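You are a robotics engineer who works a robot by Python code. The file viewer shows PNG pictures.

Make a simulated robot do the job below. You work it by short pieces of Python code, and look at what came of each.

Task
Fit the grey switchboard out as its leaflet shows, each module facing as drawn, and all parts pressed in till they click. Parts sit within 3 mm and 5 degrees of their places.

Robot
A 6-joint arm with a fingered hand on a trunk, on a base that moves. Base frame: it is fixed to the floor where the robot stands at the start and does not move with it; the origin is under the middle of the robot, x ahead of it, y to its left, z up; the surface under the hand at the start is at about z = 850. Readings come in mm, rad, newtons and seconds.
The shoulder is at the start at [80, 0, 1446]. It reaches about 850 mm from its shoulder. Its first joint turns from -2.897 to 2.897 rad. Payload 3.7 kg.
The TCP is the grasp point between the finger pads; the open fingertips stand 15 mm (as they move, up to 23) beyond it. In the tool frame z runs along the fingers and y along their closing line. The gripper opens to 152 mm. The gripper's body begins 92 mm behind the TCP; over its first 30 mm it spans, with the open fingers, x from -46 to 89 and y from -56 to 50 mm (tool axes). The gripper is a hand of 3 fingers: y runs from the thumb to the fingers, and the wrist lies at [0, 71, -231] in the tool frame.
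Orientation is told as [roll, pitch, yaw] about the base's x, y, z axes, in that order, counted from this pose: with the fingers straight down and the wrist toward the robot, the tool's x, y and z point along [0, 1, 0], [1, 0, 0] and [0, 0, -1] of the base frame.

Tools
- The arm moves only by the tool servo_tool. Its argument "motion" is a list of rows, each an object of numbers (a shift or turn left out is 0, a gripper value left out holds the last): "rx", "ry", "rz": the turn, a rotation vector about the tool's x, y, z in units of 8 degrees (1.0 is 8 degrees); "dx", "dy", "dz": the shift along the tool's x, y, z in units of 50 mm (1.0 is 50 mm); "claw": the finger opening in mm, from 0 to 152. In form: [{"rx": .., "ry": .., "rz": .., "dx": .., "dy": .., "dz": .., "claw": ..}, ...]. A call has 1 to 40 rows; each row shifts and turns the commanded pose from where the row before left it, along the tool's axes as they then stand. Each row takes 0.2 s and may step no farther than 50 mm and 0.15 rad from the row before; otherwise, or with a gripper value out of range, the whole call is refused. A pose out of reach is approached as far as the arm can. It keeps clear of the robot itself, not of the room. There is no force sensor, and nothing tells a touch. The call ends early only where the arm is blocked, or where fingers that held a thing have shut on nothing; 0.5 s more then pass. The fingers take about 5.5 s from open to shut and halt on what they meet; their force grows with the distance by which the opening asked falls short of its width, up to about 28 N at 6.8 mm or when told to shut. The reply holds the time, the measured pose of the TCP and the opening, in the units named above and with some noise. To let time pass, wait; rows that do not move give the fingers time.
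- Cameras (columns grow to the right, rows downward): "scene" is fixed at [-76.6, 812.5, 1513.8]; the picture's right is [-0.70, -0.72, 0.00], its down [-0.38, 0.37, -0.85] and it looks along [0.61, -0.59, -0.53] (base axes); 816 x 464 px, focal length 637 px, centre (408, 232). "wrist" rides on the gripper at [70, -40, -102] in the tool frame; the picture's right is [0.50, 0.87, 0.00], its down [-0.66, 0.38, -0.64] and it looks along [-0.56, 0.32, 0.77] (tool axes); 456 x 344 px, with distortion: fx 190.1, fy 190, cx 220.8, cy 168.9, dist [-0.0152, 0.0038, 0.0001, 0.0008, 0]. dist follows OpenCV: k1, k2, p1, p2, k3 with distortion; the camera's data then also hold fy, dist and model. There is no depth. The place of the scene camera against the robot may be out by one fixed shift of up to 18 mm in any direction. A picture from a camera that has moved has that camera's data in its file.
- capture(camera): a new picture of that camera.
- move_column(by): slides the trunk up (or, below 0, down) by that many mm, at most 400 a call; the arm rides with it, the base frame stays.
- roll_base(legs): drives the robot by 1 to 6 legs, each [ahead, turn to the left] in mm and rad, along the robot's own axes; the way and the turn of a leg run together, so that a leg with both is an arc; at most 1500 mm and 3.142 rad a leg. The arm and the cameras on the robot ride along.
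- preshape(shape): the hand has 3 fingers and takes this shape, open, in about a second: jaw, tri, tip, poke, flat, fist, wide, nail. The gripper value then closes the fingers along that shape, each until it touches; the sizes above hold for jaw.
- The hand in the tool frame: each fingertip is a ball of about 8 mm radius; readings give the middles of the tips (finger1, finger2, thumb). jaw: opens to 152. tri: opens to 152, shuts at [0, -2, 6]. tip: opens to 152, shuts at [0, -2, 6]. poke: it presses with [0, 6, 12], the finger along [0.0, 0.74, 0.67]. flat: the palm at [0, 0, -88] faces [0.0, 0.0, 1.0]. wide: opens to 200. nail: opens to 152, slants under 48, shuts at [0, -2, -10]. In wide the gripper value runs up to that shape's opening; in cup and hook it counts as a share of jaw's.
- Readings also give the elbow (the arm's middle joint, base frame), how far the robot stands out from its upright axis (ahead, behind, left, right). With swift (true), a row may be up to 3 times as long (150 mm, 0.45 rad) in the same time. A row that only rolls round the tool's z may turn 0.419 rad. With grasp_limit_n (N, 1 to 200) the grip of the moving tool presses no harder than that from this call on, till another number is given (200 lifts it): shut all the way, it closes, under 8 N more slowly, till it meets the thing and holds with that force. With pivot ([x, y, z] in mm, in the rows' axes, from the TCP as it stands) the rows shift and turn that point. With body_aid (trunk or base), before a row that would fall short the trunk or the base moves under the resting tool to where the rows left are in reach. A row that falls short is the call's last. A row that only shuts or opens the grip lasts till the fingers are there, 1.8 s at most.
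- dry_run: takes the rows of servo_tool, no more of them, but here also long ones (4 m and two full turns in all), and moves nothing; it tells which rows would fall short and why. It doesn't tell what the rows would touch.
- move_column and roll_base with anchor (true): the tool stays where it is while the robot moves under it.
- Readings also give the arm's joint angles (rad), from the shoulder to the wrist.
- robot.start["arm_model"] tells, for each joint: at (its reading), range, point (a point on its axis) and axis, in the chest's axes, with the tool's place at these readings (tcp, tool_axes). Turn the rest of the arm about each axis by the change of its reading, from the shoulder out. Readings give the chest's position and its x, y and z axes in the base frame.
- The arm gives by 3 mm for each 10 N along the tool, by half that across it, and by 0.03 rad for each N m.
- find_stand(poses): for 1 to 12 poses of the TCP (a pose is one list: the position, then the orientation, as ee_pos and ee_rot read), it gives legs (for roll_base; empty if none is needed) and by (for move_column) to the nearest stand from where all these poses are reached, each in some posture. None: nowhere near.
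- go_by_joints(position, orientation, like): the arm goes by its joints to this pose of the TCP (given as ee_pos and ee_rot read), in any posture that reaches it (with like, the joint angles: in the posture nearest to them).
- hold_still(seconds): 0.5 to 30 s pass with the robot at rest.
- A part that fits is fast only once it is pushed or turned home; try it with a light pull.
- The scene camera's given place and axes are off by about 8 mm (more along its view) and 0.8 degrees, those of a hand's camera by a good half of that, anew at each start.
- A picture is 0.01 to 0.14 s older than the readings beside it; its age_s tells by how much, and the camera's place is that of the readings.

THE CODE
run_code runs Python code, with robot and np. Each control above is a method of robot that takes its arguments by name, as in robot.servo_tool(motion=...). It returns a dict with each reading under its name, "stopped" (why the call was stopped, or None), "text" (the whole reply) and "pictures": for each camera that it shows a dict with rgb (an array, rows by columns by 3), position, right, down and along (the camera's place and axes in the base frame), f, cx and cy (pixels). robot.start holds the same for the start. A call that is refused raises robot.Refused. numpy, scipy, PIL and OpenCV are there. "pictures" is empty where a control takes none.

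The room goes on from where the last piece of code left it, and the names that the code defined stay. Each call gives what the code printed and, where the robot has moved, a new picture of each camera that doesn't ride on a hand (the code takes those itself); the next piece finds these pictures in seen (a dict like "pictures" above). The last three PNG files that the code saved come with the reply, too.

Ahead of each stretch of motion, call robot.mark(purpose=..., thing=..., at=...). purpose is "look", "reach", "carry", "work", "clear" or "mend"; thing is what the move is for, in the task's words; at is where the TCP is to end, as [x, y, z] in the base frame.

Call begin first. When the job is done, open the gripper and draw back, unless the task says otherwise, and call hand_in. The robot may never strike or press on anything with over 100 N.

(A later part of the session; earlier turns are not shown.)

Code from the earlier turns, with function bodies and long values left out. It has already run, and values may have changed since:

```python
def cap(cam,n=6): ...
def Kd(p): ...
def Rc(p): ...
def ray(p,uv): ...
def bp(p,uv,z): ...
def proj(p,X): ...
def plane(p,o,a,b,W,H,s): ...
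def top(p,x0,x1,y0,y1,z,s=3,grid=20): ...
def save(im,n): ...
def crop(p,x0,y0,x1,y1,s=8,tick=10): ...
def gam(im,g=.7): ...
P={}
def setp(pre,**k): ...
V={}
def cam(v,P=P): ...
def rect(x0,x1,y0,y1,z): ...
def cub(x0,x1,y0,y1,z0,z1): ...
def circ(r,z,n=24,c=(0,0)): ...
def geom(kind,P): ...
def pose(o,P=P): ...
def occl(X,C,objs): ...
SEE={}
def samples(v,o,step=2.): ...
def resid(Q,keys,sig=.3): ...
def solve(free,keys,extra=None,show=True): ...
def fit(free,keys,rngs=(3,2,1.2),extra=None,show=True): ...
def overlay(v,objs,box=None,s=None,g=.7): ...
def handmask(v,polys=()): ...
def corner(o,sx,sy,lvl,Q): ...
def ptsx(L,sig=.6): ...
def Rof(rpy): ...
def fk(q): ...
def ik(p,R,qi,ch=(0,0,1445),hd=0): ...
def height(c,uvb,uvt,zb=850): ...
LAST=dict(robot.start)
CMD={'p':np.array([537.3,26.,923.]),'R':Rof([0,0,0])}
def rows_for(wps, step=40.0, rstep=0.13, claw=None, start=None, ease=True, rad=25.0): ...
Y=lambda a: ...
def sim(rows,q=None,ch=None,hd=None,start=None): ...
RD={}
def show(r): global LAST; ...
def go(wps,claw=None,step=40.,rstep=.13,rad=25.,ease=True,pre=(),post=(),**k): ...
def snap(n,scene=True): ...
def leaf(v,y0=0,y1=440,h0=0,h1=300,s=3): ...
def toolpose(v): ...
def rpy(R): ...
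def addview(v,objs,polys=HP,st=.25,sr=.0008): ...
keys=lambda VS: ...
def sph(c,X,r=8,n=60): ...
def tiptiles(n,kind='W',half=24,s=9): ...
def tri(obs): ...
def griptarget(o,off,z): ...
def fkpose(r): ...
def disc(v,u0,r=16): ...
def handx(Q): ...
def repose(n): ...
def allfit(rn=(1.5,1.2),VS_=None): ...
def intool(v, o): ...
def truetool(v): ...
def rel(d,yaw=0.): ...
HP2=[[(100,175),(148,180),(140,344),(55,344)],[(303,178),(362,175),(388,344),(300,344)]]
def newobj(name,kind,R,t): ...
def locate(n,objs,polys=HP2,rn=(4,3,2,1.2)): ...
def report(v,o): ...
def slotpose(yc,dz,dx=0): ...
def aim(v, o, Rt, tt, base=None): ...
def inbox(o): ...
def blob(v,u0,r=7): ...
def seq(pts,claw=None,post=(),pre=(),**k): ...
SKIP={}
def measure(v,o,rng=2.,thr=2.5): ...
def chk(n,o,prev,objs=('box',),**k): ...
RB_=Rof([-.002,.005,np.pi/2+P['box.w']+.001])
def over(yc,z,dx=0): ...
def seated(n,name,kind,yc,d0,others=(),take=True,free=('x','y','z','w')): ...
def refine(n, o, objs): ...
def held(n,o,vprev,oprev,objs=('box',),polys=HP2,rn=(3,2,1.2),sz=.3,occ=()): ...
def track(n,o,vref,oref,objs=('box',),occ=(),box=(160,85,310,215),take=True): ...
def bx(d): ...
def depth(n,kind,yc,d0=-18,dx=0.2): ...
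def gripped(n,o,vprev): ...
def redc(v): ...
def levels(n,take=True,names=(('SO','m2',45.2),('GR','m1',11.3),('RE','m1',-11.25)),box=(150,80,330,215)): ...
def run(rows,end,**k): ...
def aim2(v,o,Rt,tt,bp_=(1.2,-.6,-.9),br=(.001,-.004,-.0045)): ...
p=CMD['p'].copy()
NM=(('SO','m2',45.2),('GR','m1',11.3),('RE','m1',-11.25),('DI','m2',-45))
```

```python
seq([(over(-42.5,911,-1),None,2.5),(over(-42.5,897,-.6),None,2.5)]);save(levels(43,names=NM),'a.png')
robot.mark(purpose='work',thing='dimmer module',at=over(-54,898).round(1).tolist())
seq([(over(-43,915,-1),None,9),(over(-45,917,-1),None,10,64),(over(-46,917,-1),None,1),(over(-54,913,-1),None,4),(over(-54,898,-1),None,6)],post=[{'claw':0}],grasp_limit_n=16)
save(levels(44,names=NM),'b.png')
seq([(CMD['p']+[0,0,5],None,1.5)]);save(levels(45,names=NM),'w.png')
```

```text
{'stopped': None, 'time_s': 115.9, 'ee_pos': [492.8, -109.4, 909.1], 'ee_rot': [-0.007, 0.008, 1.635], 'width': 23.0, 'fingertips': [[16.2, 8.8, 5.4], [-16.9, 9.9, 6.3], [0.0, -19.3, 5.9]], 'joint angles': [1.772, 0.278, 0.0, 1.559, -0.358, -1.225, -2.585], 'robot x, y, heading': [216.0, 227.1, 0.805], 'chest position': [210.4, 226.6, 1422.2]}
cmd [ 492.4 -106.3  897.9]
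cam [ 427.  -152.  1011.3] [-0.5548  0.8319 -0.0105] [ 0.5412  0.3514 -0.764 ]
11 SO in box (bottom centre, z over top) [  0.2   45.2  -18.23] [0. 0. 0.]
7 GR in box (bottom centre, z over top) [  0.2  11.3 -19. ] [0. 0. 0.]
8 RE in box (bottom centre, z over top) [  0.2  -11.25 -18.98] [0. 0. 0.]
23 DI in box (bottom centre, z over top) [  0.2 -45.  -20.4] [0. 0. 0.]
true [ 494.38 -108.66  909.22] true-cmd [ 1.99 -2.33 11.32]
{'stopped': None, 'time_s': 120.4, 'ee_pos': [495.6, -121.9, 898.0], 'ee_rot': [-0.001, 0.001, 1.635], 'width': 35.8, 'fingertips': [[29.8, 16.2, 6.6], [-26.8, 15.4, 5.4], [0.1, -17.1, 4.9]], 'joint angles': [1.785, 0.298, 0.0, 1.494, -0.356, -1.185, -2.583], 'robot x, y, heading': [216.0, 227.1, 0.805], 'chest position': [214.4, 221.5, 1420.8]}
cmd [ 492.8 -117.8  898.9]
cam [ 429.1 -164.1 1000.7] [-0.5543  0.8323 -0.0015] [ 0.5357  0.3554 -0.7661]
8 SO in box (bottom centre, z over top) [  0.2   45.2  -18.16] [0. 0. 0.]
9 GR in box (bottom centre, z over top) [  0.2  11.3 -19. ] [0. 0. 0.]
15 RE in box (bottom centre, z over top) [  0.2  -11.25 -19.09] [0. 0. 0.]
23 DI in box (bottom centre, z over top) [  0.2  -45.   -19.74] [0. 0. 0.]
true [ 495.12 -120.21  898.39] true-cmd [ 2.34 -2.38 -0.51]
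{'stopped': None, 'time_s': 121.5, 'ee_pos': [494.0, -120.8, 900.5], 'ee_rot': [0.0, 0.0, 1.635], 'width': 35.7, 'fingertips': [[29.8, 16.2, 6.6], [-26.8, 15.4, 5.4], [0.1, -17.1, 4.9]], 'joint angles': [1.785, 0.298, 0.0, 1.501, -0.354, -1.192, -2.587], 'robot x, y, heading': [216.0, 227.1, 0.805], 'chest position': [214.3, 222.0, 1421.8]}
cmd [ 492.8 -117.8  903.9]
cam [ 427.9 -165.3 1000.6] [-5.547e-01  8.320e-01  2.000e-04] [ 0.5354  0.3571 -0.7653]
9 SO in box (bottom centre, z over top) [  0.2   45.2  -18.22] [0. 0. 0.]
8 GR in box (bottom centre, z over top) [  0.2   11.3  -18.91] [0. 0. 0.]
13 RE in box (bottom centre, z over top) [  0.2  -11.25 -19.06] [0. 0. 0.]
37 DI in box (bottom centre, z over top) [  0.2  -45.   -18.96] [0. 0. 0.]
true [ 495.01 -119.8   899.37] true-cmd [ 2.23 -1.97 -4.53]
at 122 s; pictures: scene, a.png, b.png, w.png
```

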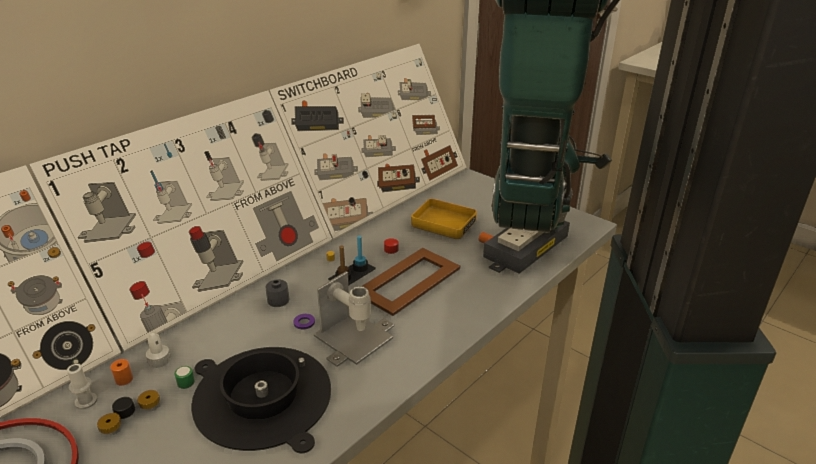

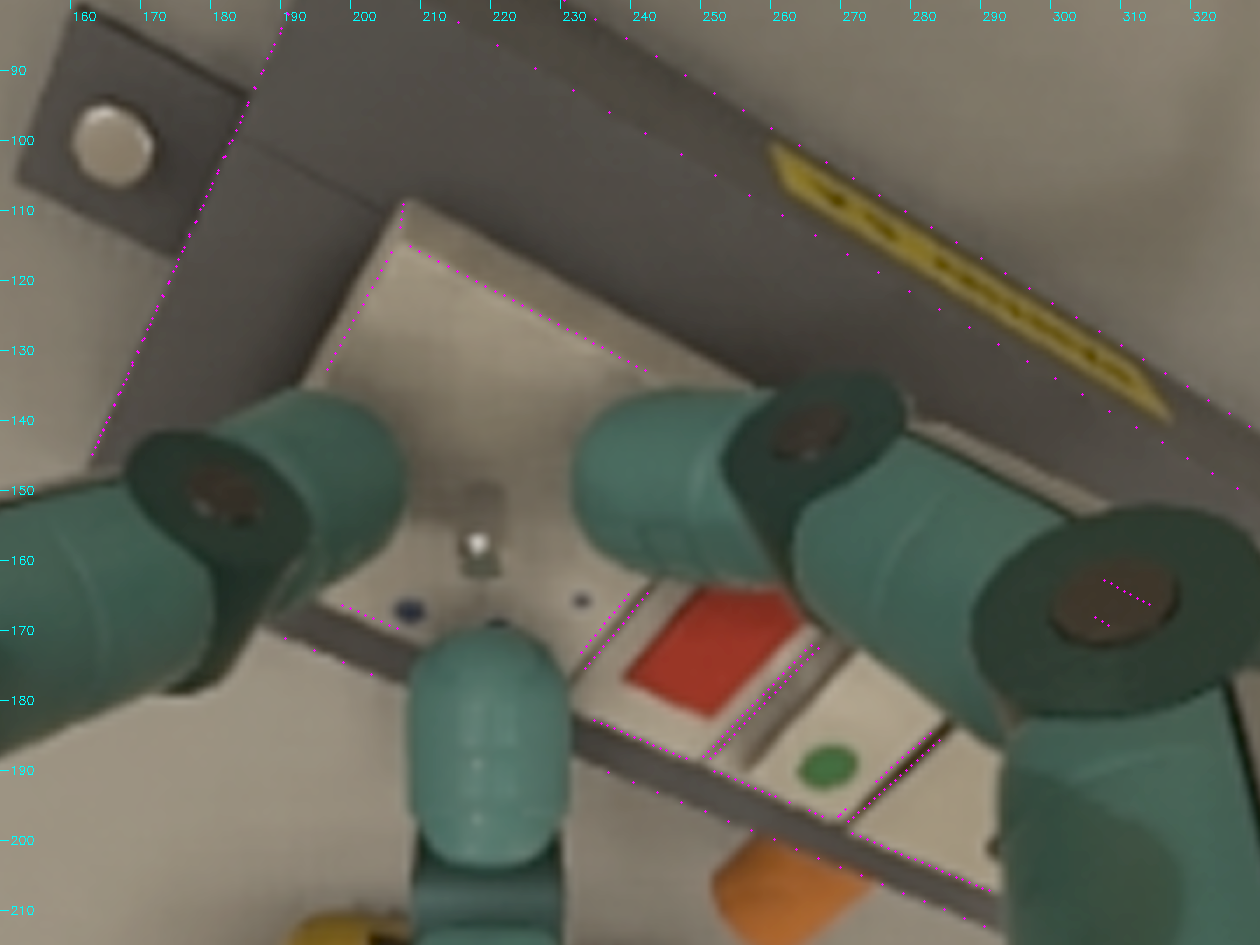

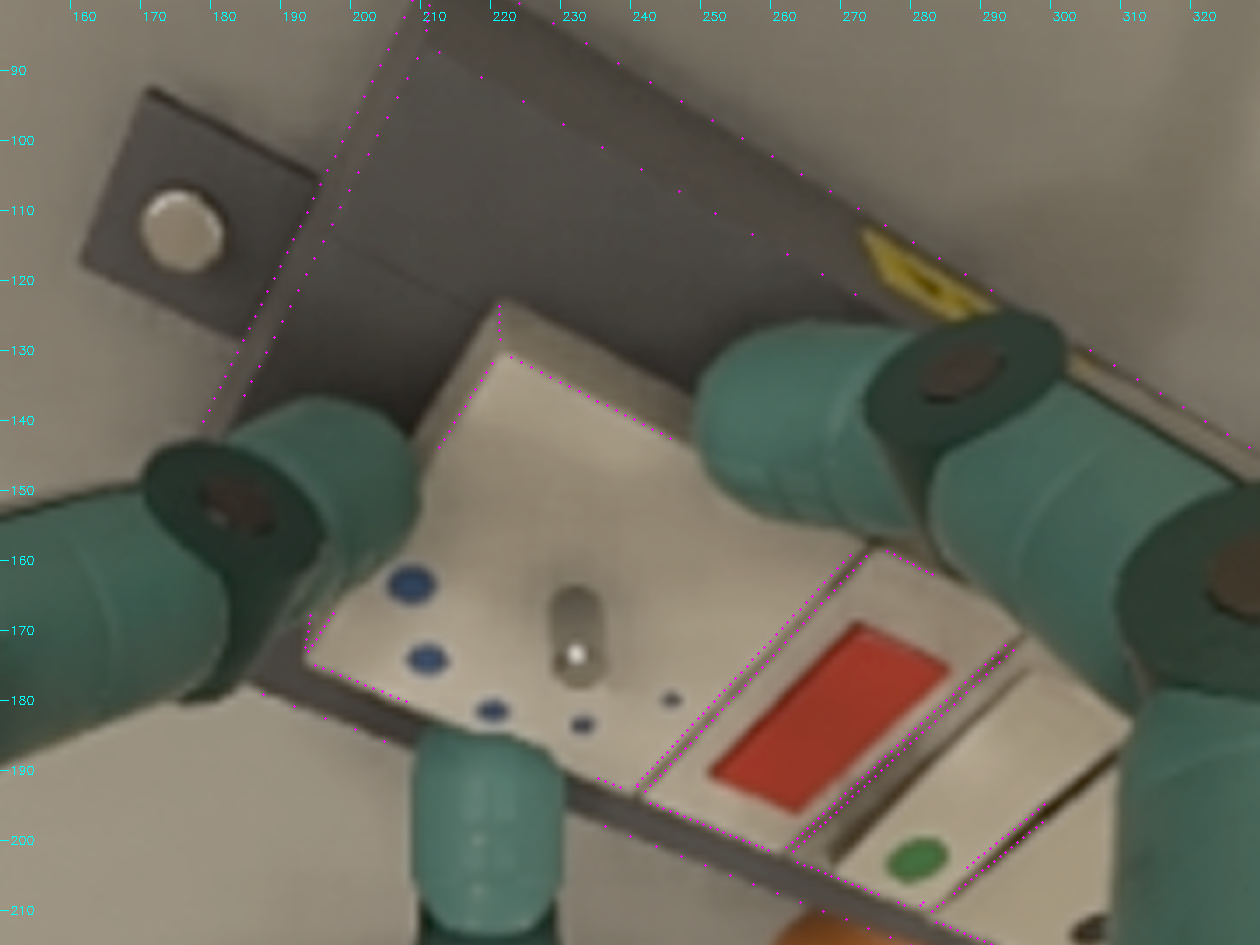

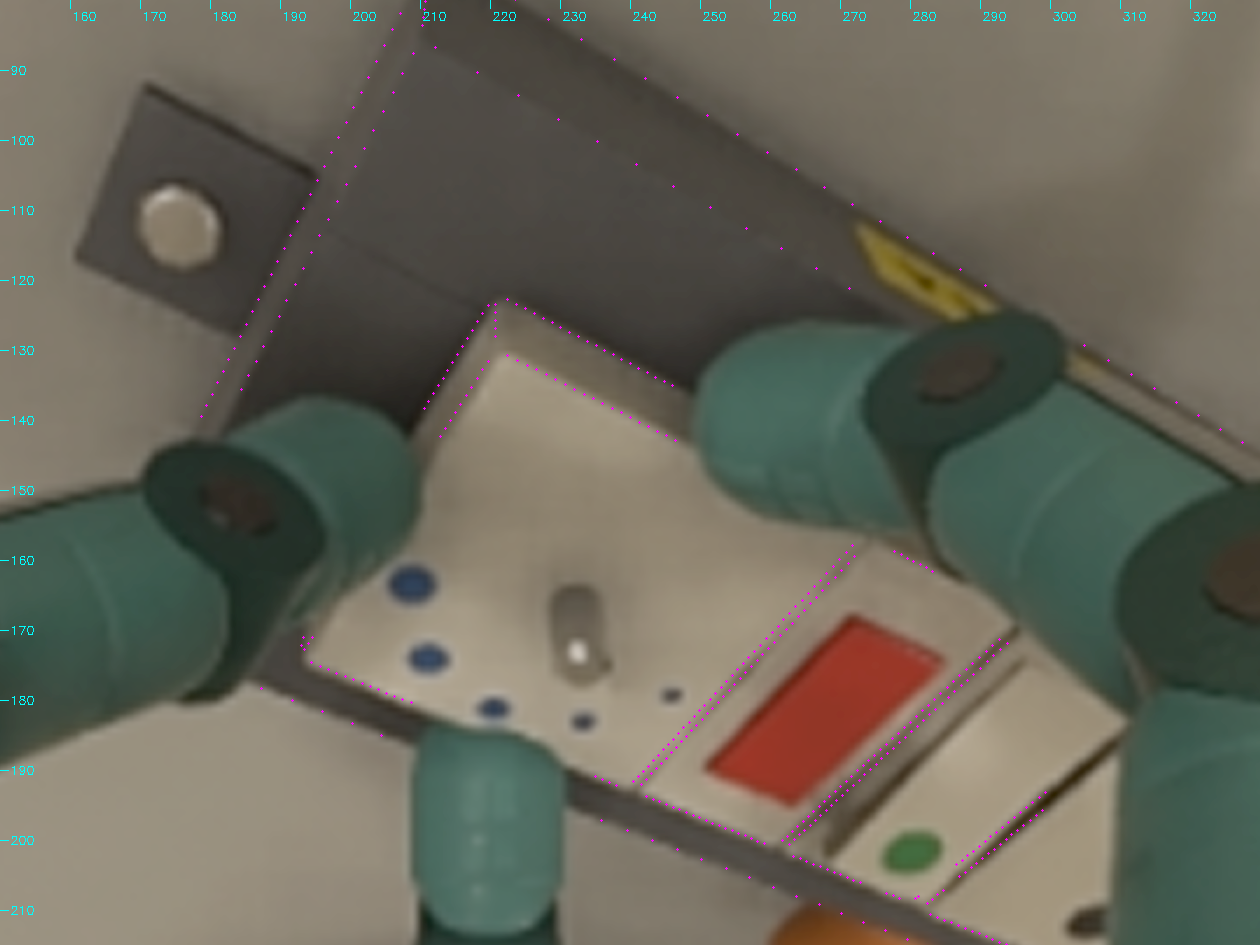

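```python
robot.mark(purpose='clear',thing='dimmer module',at=(CMD['p']+[0,0,-4]).round(1).tolist())
seq([(CMD['p']-[0,0,4.5],None)],post=[{'claw':66}],grasp_limit_n=200)
g,R=griptarget('fr',35,P['tz']+16.8);Rg=Rof([0,.005,np.pi/2+P['fr.w']+.005]);b_=np.array([3,-1.2,.5])
robot.mark(purpose='reach',thing='cover frame',at=g.round(1).tolist())
wp=[(CMD['p']+[0,0,36],None),(g+[0,0,62]-b_,Rg),(g+[0,0,18]-b_,Rg)]
rows,end=rows_for(wp,step=28,rad=20)
for r_ in rows[1:]: r_['claw']=124.
print(sim(rows)[0]);run(rows,end);snap(46)
R_,t_=refine(46,'fr',['box'])
```

```text
{'stopped': None, 'time_s': 123.3, 'ee_pos': [494.0, -121.0, 900.4], 'ee_rot': [-0.001, 0.001, 1.635], 'width': 66.1, 'fingertips': [[37.0, 20.8, 6.0], [-36.5, 21.3, 5.7], [0.4, -41.2, 6.4]], 'joint angles': [1.785, 0.3, 0.0, 1.494, -0.356, -1.187, -2.585], 'robot x, y, heading': [216.0, 227.1, 0.805], 'chest position': [213.6, 223.4, 1422.2]}
cmd [ 492.8 -117.8  899.4]
[(0, 1.56, -1.23), (0, 1.65, -1.32), (0, 1.73, -1.36), (0, 1.78, -1.4), (0, 1.84, -1.44), (0, 1.88, -1.47), (0, 1.91, -1.51), (0, 1.94, -1.55), (0, 1.95, -1.6), (0, 1.96, -1.64), (0, 1.95, -1.68), (0, 1.87, -1.61), (0, 1.82, -1.57)]
{'stopped': None, 'time_s': 126.4, 'ee_pos': [568.6, 136.7, 886.2], 'ee_rot': [0.0, 0.002, 1.642], 'width': 123.1, 'fingertips': [[61.3, 34.9, 6.0], [-61.1, 34.3, 6.2], [0.4, -69.7, 6.8]], 'joint angles': [1.047, 0.021, 0.0, 1.82, -0.658, -1.583, -1.981], 'robot x, y, heading': [216.0, 227.1, 0.805], 'chest position': [213.6, 223.4, 1422.2]}
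cmd [565.8 139.1 884.2] []
cam [501.6  92.8 988.6] [-5.617e-01  8.273e-01 -3.000e-04] [ 0.5329  0.3616 -0.765 ]
fr.x=566.10(0.04) fr.y=172.79(0.07) fr.w=0.0761(0.0010)
{('W46', 'fr'): (331, 0.1)}
true [568.94 136.74 886.48] true-cmd [ 3.18 -2.34  2.31] [-0.0012 -0.0039 -0.0088]
fr in tool [ 0.27 36.19 36.57] tilt/yaw [0.0011 0.0012 0.0036]
at 126 s; pictures: scene, w.png
```

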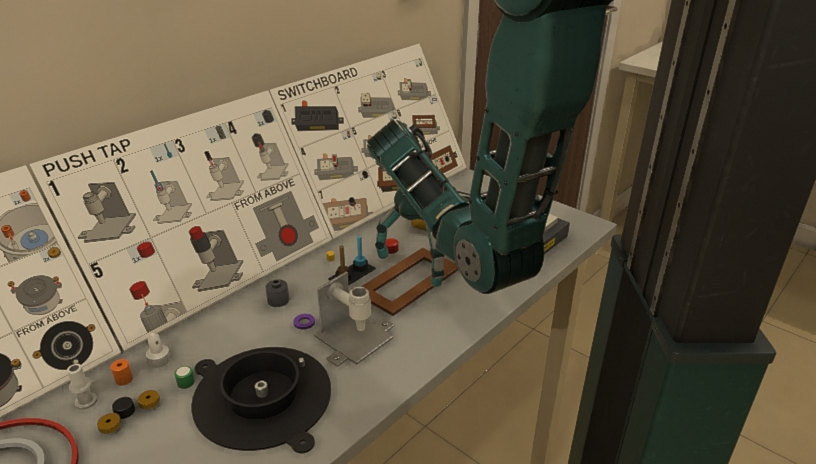

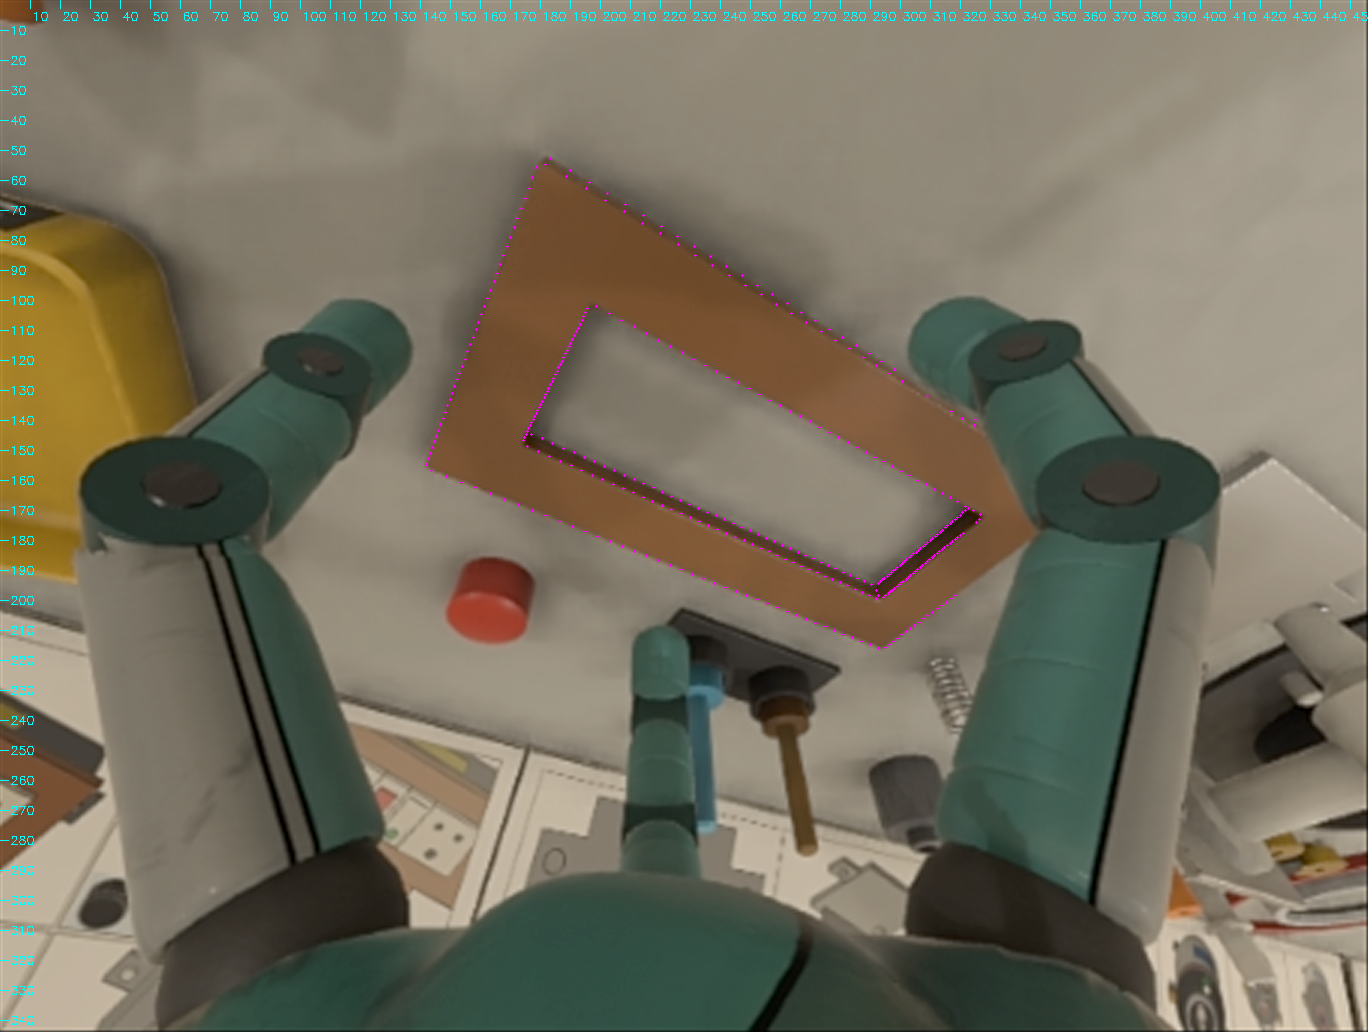

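```python
t=rel([t_[0],t_[1]-35,t_[2]-15.8],.003);t0=rel([t_[0],t_[1]-35,t_[2]-22],.003)
seq([(*t0,7),(*t,2.2)]);snap(47,False);R_,t_=refine(47,'fr',['box'])
r=robot.servo_tool(motion=[{'claw':0},{}],grasp_limit_n=7);show(r);snap(48)
HP3=[[(24,180),(92,182),(132,282),(140,344),(36,344)],[(335,178),(405,178),(390,344),(300,344)]]
repose(48);newobj('fr48','frame',*pose('fr'));addview('W48',['fr48'],HP3)
for k in('position','right','down','along'): V['W48'][k]=V['W47'][k]
for a in('tx','ty','tz','rx','ry','rz'): P['W48.'+a]=P['W47.'+a]
fit(['fr48.'],[('W48','fr48')],(4,3,2,1.2));report('W48','fr48');save(overlay('W48',['fr48'],(90,40,390,260),4.5),'w.png');save(gam(crop(V['S48'],355,225,465,320,10)),'a.png')
```

```text
{'stopped': None, 'time_s': 127.9, 'ee_pos': [569.2, 138.5, 866.0], 'ee_rot': [0.0, -0.001, 1.651], 'width': 123.1, 'fingertips': [[61.3, 34.9, 6.0], [-61.1, 34.3, 6.2], [0.4, -69.7, 6.8]], 'joint angles': [1.045, 0.012, 0.0, 1.747, -0.658, -1.515, -1.937], 'robot x, y, heading': [216.0, 227.1, 0.805], 'chest position': [213.5, 223.4, 1422.3]}
cmd [565.4 140.1 863.4]
cam [502.6  93.6 966.9] [-0.5667  0.8239 -0.0012] [ 0.5302  0.3636 -0.7659]
fr.x=566.11(0.04) fr.y=172.79(0.06) fr.w=0.0757(0.0010)
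{('W47', 'fr'): (312, 0.1)}
true [569.33 137.6  865.3 ] true-cmd [ 3.92 -2.55  1.92] [-0.0005 -0.004  -0.0038]
fr in tool [ 0.39 35.36 15.4 ] tilt/yaw [ 0.001   0.0005 -0.0047]
{'stopped': None, 'time_s': 130.0, 'ee_pos': [569.0, 138.6, 866.4], 'ee_rot': [-0.001, -0.003, 1.651], 'width': 101.1, 'fingertips': [[50.8, 29.5, 6.1], [-50.6, 28.9, 6.2], [0.2, -59.5, 5.8]], 'joint angles': [1.047, 0.012, 0.0, 1.751, -0.654, -1.515, -1.939], 'robot x, y, heading': [216.0, 227.1, 0.805], 'chest position': [213.2, 223.5, 1422.2]}
cam [502.2  93.5 967.1] [-0.5669  0.8238 -0.0009] [ 0.5315  0.365  -0.7643]
fr48.x=565.93(0.11) fr48.y=173.36(0.08) fr48.z=849.55(0.18) fr48.r=-0.0016(0.0017) fr48.p=0.0041(0.0031) fr48.w=0.0749(0.0012)
{('W48', 'fr48'): (294, 0.1)}
fr48 in tool [ 0.52 35.94 15.71] tilt/yaw [-0.0006  0.0046 -0.0055]
at 130 s; pictures: scene, w.png, a.png
```

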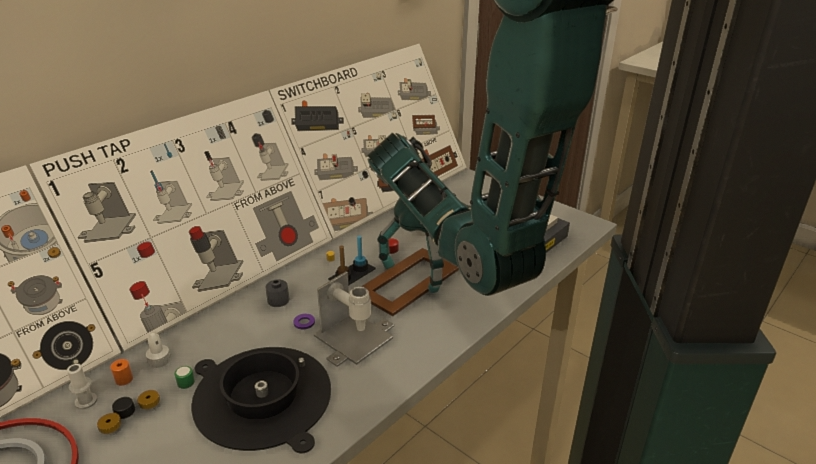

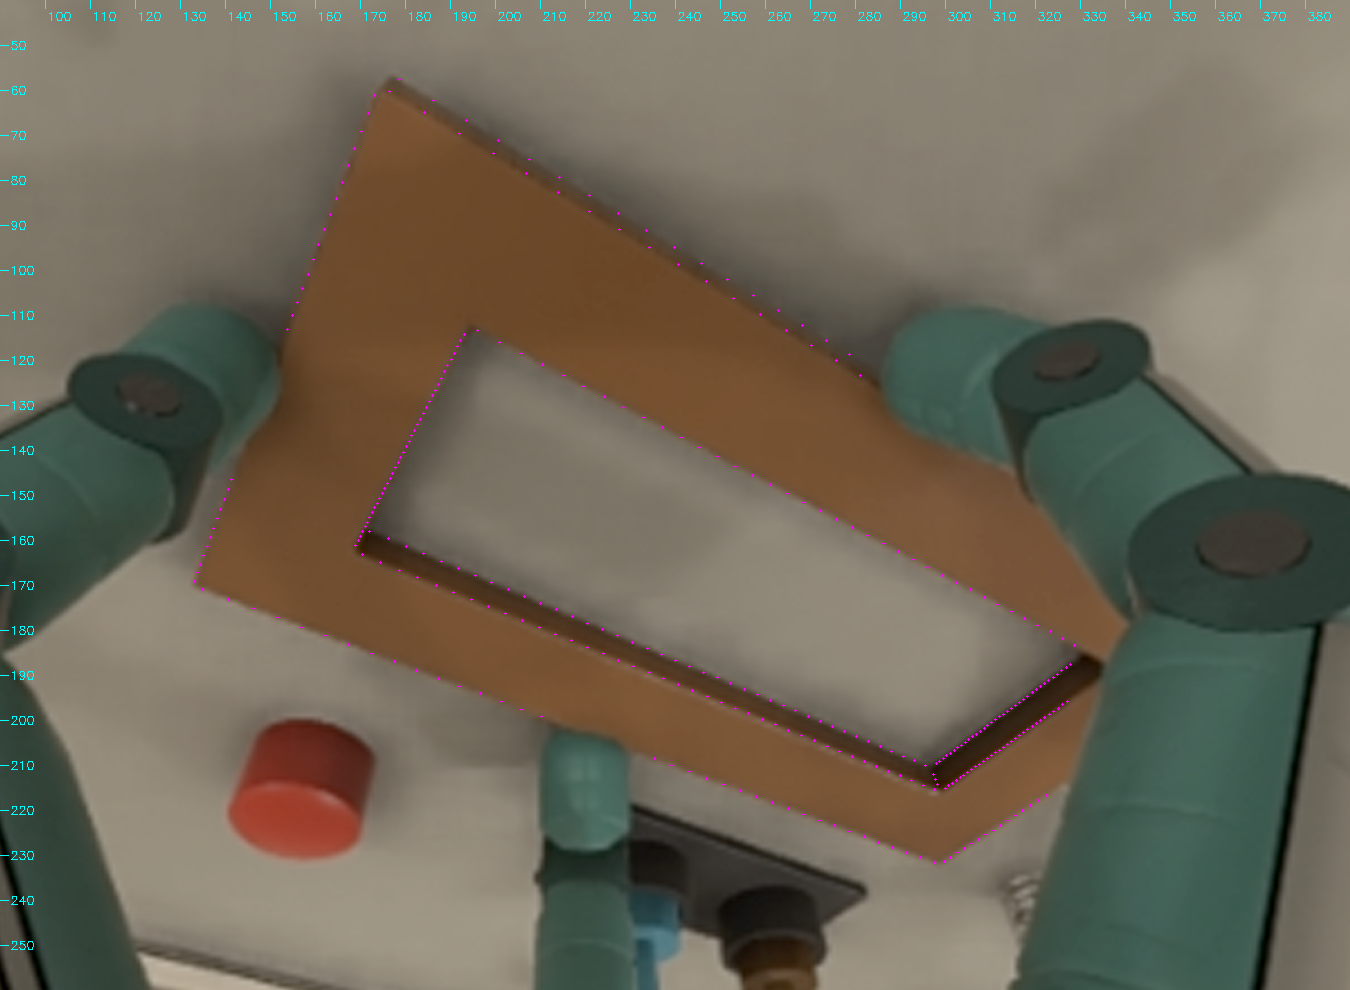

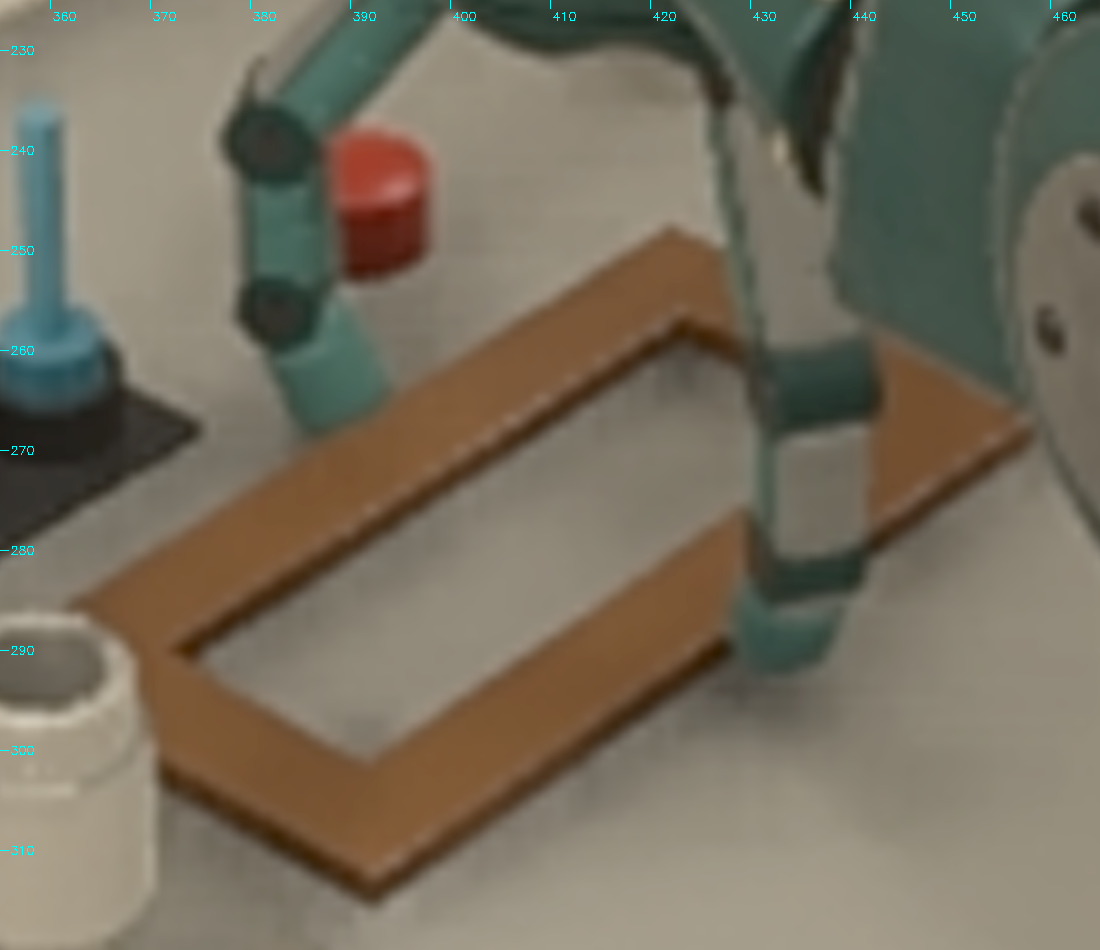

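```python
robot.mark(purpose='carry',thing='cover frame',at=over(-36,896).round(1).tolist())
seq([(CMD['p']+[0,0,5],None,2.5),(CMD['p']+[0,0,12],None,4)]);snap(49)
def heldfr(n,prev,objs=(),occ=()):
    v='W%d'%n;o='fr%d'%n;Ro,to=intool('W%d'%prev,'fr%d'%prev);repose(n);addview(v,[*objs,*occ],HP3,st=.8,sr=.001)
    p,R=truetool(v);newobj(o,'frame',R@Ro,p+R@to);SEE[v].append(o)
    if objs: fit([v+'.'],[(v,b) for b in objs],(3,2,1.2))
    p,R=truetool(v);newobj(o,'frame',R@Ro,p+R@to);fit([o+'.'],[(v,o)],(4,3,2,1.2));report(v,o);inbox(o)
    print('true',p.round(2),'true-cmd',(p-RD[n][1]).round(2),(rpy(R)-rpy(RD[n][2])).round(4));save(overlay(v,SEE[v],(110,40,360,250),5.2),'w.png')
heldfr(49,48)
```

```text
{'stopped': 'stopped in row 4: the held thing left the tool; the commanded pose is now the measured one', 'time_s': 131.2, 'ee_pos': [567.4, 138.1, 876.4], 'ee_rot': [-0.001, -0.001, 1.651], 'width': 71.1, 'fingertips': [[35.5, 20.5, 4.9], [-33.6, 19.7, 4.4], [0.6, -46.4, 6.0]], 'joint angles': [1.047, 0.012, 0.0, 1.791, -0.656, -1.548, -1.963], 'robot x, y, heading': [216.0, 227.1, 0.805], 'chest position': [213.7, 223.4, 1422.2]}
cmd [565.4 140.1 875.4]
cam [502.63  92.   978.8 ] [-0.5668   0.82382 -0.00262] [ 0.53195  0.3635  -0.76482]
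fr49.x=563.46(0.25) fr49.y=175.57(0.18) fr49.z=857.34(0.57) fr49.r=0.0067(0.0048) fr49.p=0.0048(0.0136) fr49.w=0.0735(0.0034)
{('W49', 'fr49'): (118, 0.08)}
fr49 in tool [ 1.92 37.83 19.53] tilt/yaw [ 0.0069  0.0068 -0.0063]
fr49 in box (bottom centre, z over top) [ 89.27 234.87 -23.45] [0.0067 0.0048 0.0046]
true [568.35 138.02 876.88] true-cmd [ 2.94 -2.13  1.49] [-0.002  -0.0048 -0.0045]
at 132 s; pictures: scene, w.png
```

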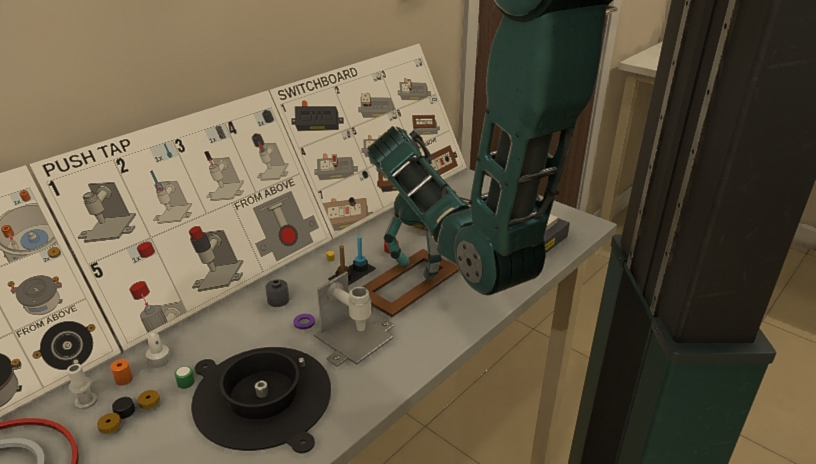

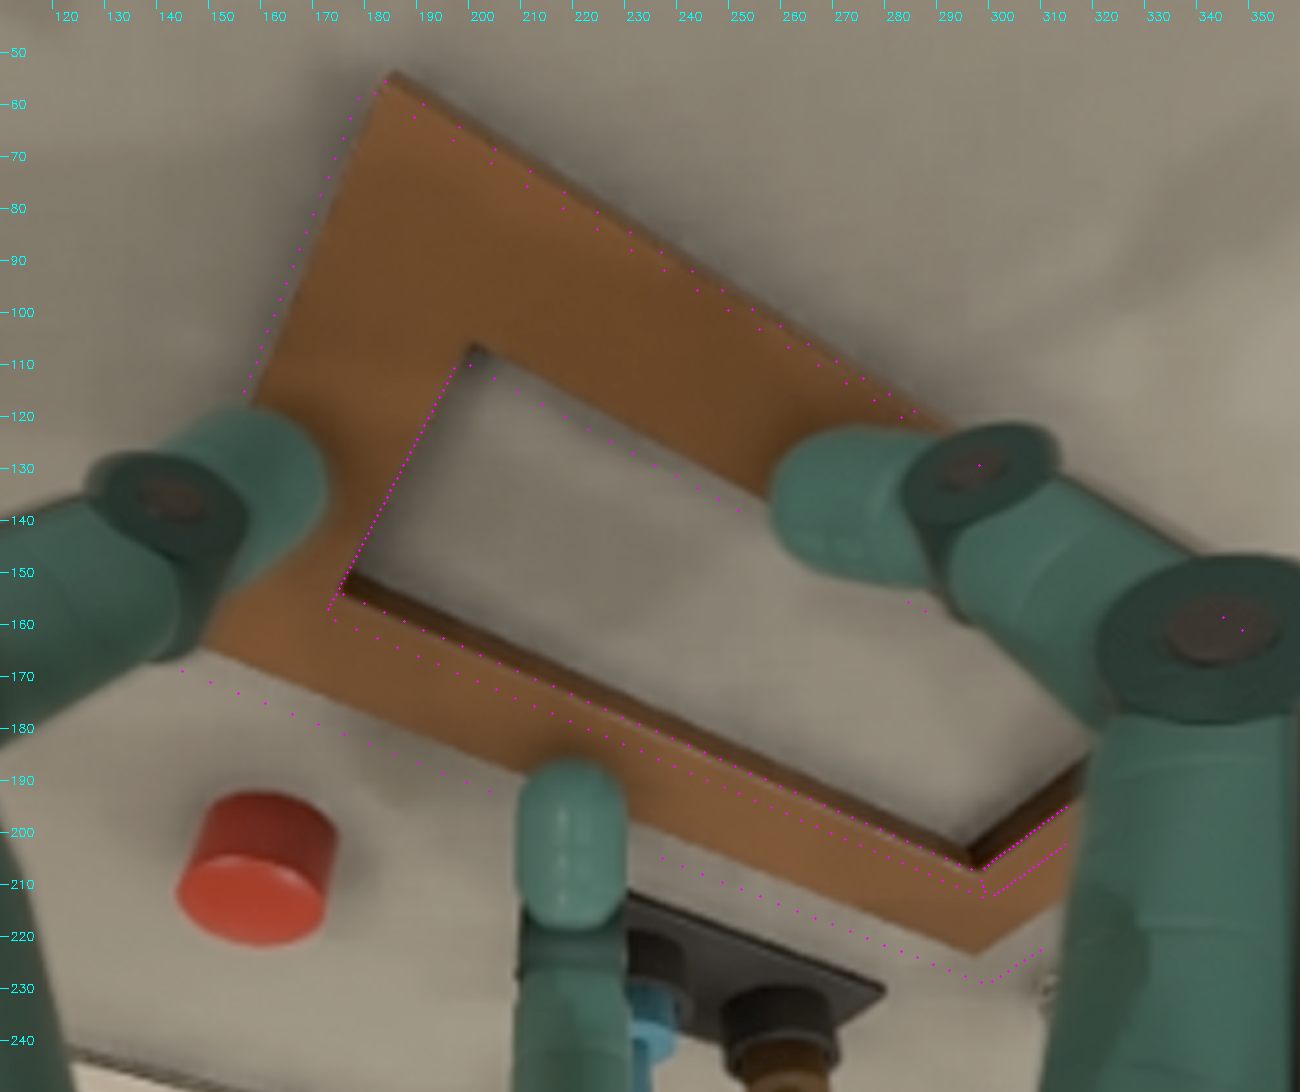

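```python
print(LAST['text'])
p,R=toolpose('W49');CMD['p']=p.copy();CMD['R']=R.copy();RD[49]=(RD[49][0],p.copy(),R.copy());print(p,rpy(R))
snap(50);repose(50);addview('W50',['fr'],HP2+HP3);fit(['fr.'],[('W50','fr')],(4,3,2,1.2));R_,t_=refine(50,'fr',[])
save(np.hstack([gam(crop(V['S48'],418,268,450,300,16)),gam(crop(V['S46'],418,258,450,290,16)),gam(crop(V['S46'],370,234,402,266,16))]),'a.png')
```

```text
time_s: 131.2
ee_pos: [567.4, 138.1, 876.4]
ee_rot: [-0.001, -0.001, 1.651]
width: 71.1
shape: jaw
fingertips: [[35.5, 20.5, 4.9], [-33.6, 19.7, 4.4], [0.6, -46.4, 6.0]]
joint angles: [1.047, 0.012, 0.0, 1.791, -0.656, -1.548, -1.963]
elbow: [308.5, 268.7, 1081.7]
joints allow a turn about the tool's z of: [0.698, -0.873]
trunk travel left (down, up): [-782.0, 58.0]
robot x, y, heading: [216.0, 227.1, 0.805]
stands out: [292.0, 268.0, 304.0, 383.0]
chest position: [213.7, 223.4, 1422.2]
chest axes: [[0.6929, 0.721, 0.0], [-0.721, 0.6929, 0.0001], [0.0001, -0.0001, 1.0]]
stopped in row 4: the held thing left the tool; the commanded pose is now the measured one
[568.35185364 138.01819894 876.87676318] [-2.00466115e-03  2.30479582e-04  1.65059025e+00]
cam [502.7  92.  978.7] [-0.5668  0.8238 -0.0027] [ 0.532   0.3635 -0.7648]
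fr.x=564.01(0.05) fr.y=173.64(0.21) fr.w=0.0666(0.0012)
{('W50', 'fr'): (175, 0.12)}
fr.x=564.01(0.05) fr.y=173.66(0.07) fr.w=0.0668(0.0010)
{('W50', 'fr'): (203, 0.1)}
true [568.65 135.41 876.53] true-cmd [ 0.3  -2.61 -0.35] [-0.0001  0.0004 -0.0004]
fr in tool [ 1.65 38.52 26.63] tilt/yaw [ 0.0006  0.0021 -0.0126]
at 134 s; pictures: w.png, a.png
```

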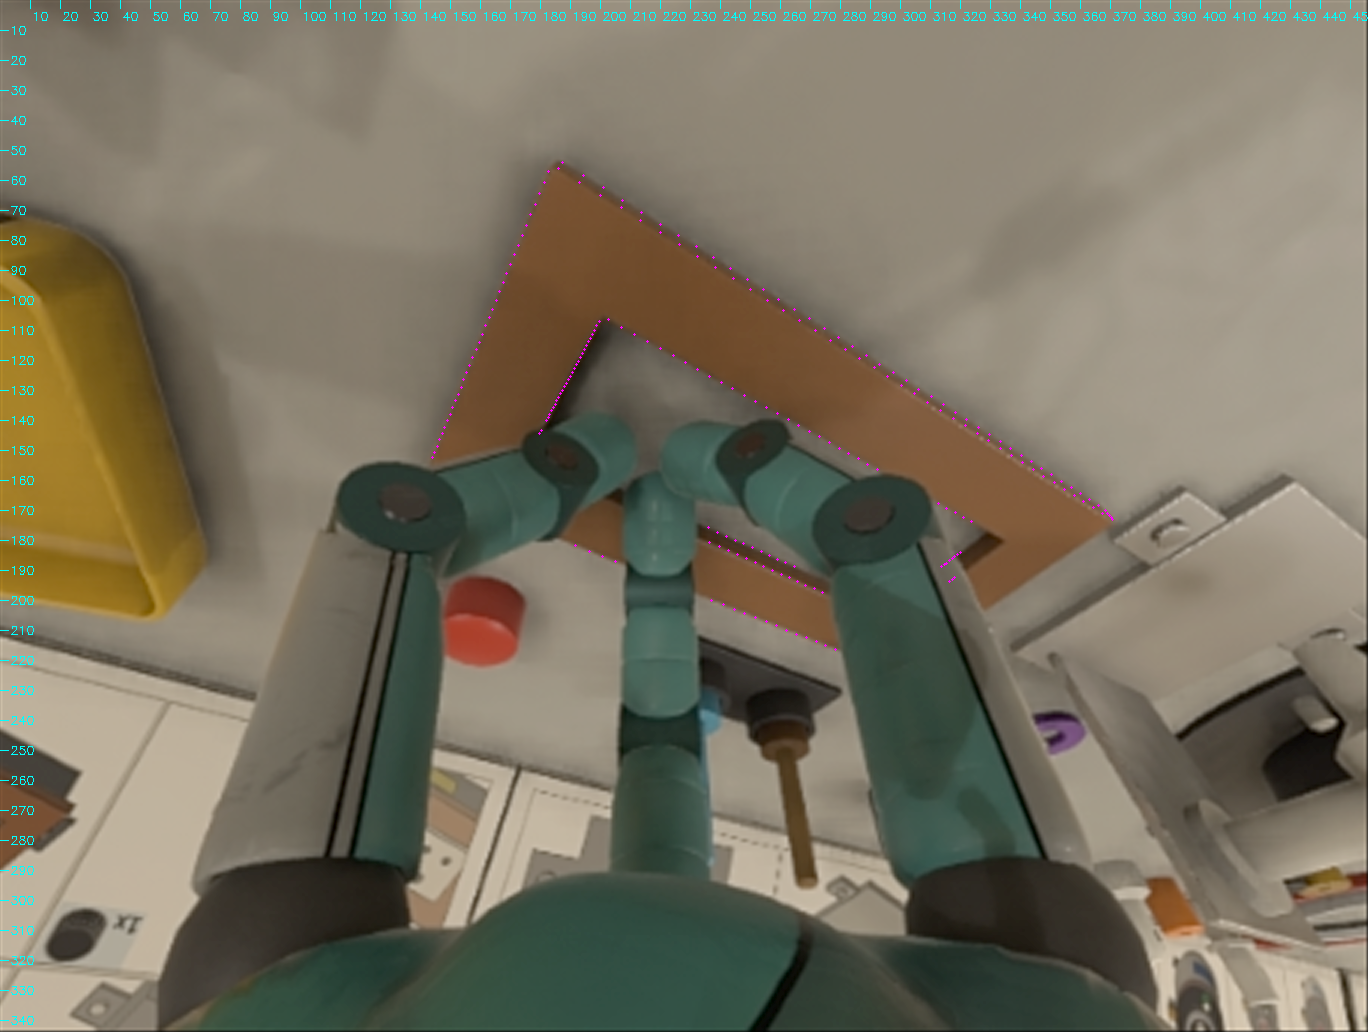

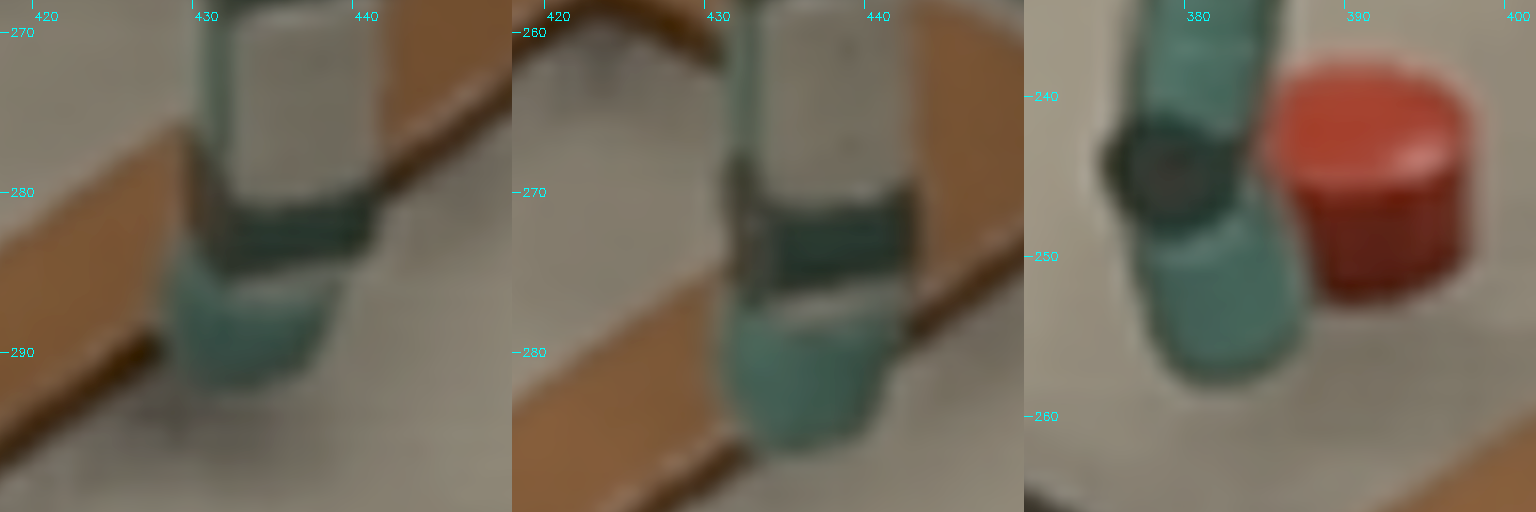

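```python
t=rel([t_[0],t_[1]-35,t_[2]-10.5],-.011);t0=rel([t_[0],t_[1]-35,t_[2]-25],-.011)
robot.mark(purpose='mend',thing='cover frame',at=t[0].round(1).tolist())
seq([(*t0,7),(t0[0],t0[1],1),(*t,2.1)],pre=[{'claw':115}],grasp_limit_n=200);snap(51);HP=HP3;R_,t_=refine(51,'fr',[])
save(np.hstack([gam(crop(V['S48'],418,268,450,300,16)),gam(crop(V['S51'],418,268,450,300,16)),gam(crop(V['S51'],370,244,402,276,16))]),'a.png')
```

```text
{'stopped': None, 'time_s': 137.8, 'ee_pos': [565.4, 140.5, 865.7], 'ee_rot': [-0.004, -0.007, 1.644], 'width': 114.2, 'fingertips': [[56.3, 33.2, 6.9], [-57.0, 33.4, 6.6], [0.2, -65.4, 6.2]], 'joint angles': [1.042, 0.007, 0.0, 1.754, -0.653, -1.525, -1.929], 'robot x, y, heading': [216.0, 227.1, 0.805], 'chest position': [212.3, 221.9, 1421.7]}
cmd [566.5 141.4 860.7]
cam [500.6  96.7 966.5] [-0.5615  0.8274  0.0033] [ 0.5361  0.3668 -0.7604]
fr.x=564.00(0.04) fr.y=173.68(0.06) fr.w=0.0672(0.0010)
{('W51', 'fr'): (321, 0.1)}
true [567.06 138.56 865.05] true-cmd [ 0.6  -2.83  4.32] [-0.002  -0.0067  0.0036]
fr in tool [ 0.57 35.15 15.42] tilt/yaw [-0.0065  0.004  -0.0052]
at 138 s; pictures: scene, w.png, a.png
```

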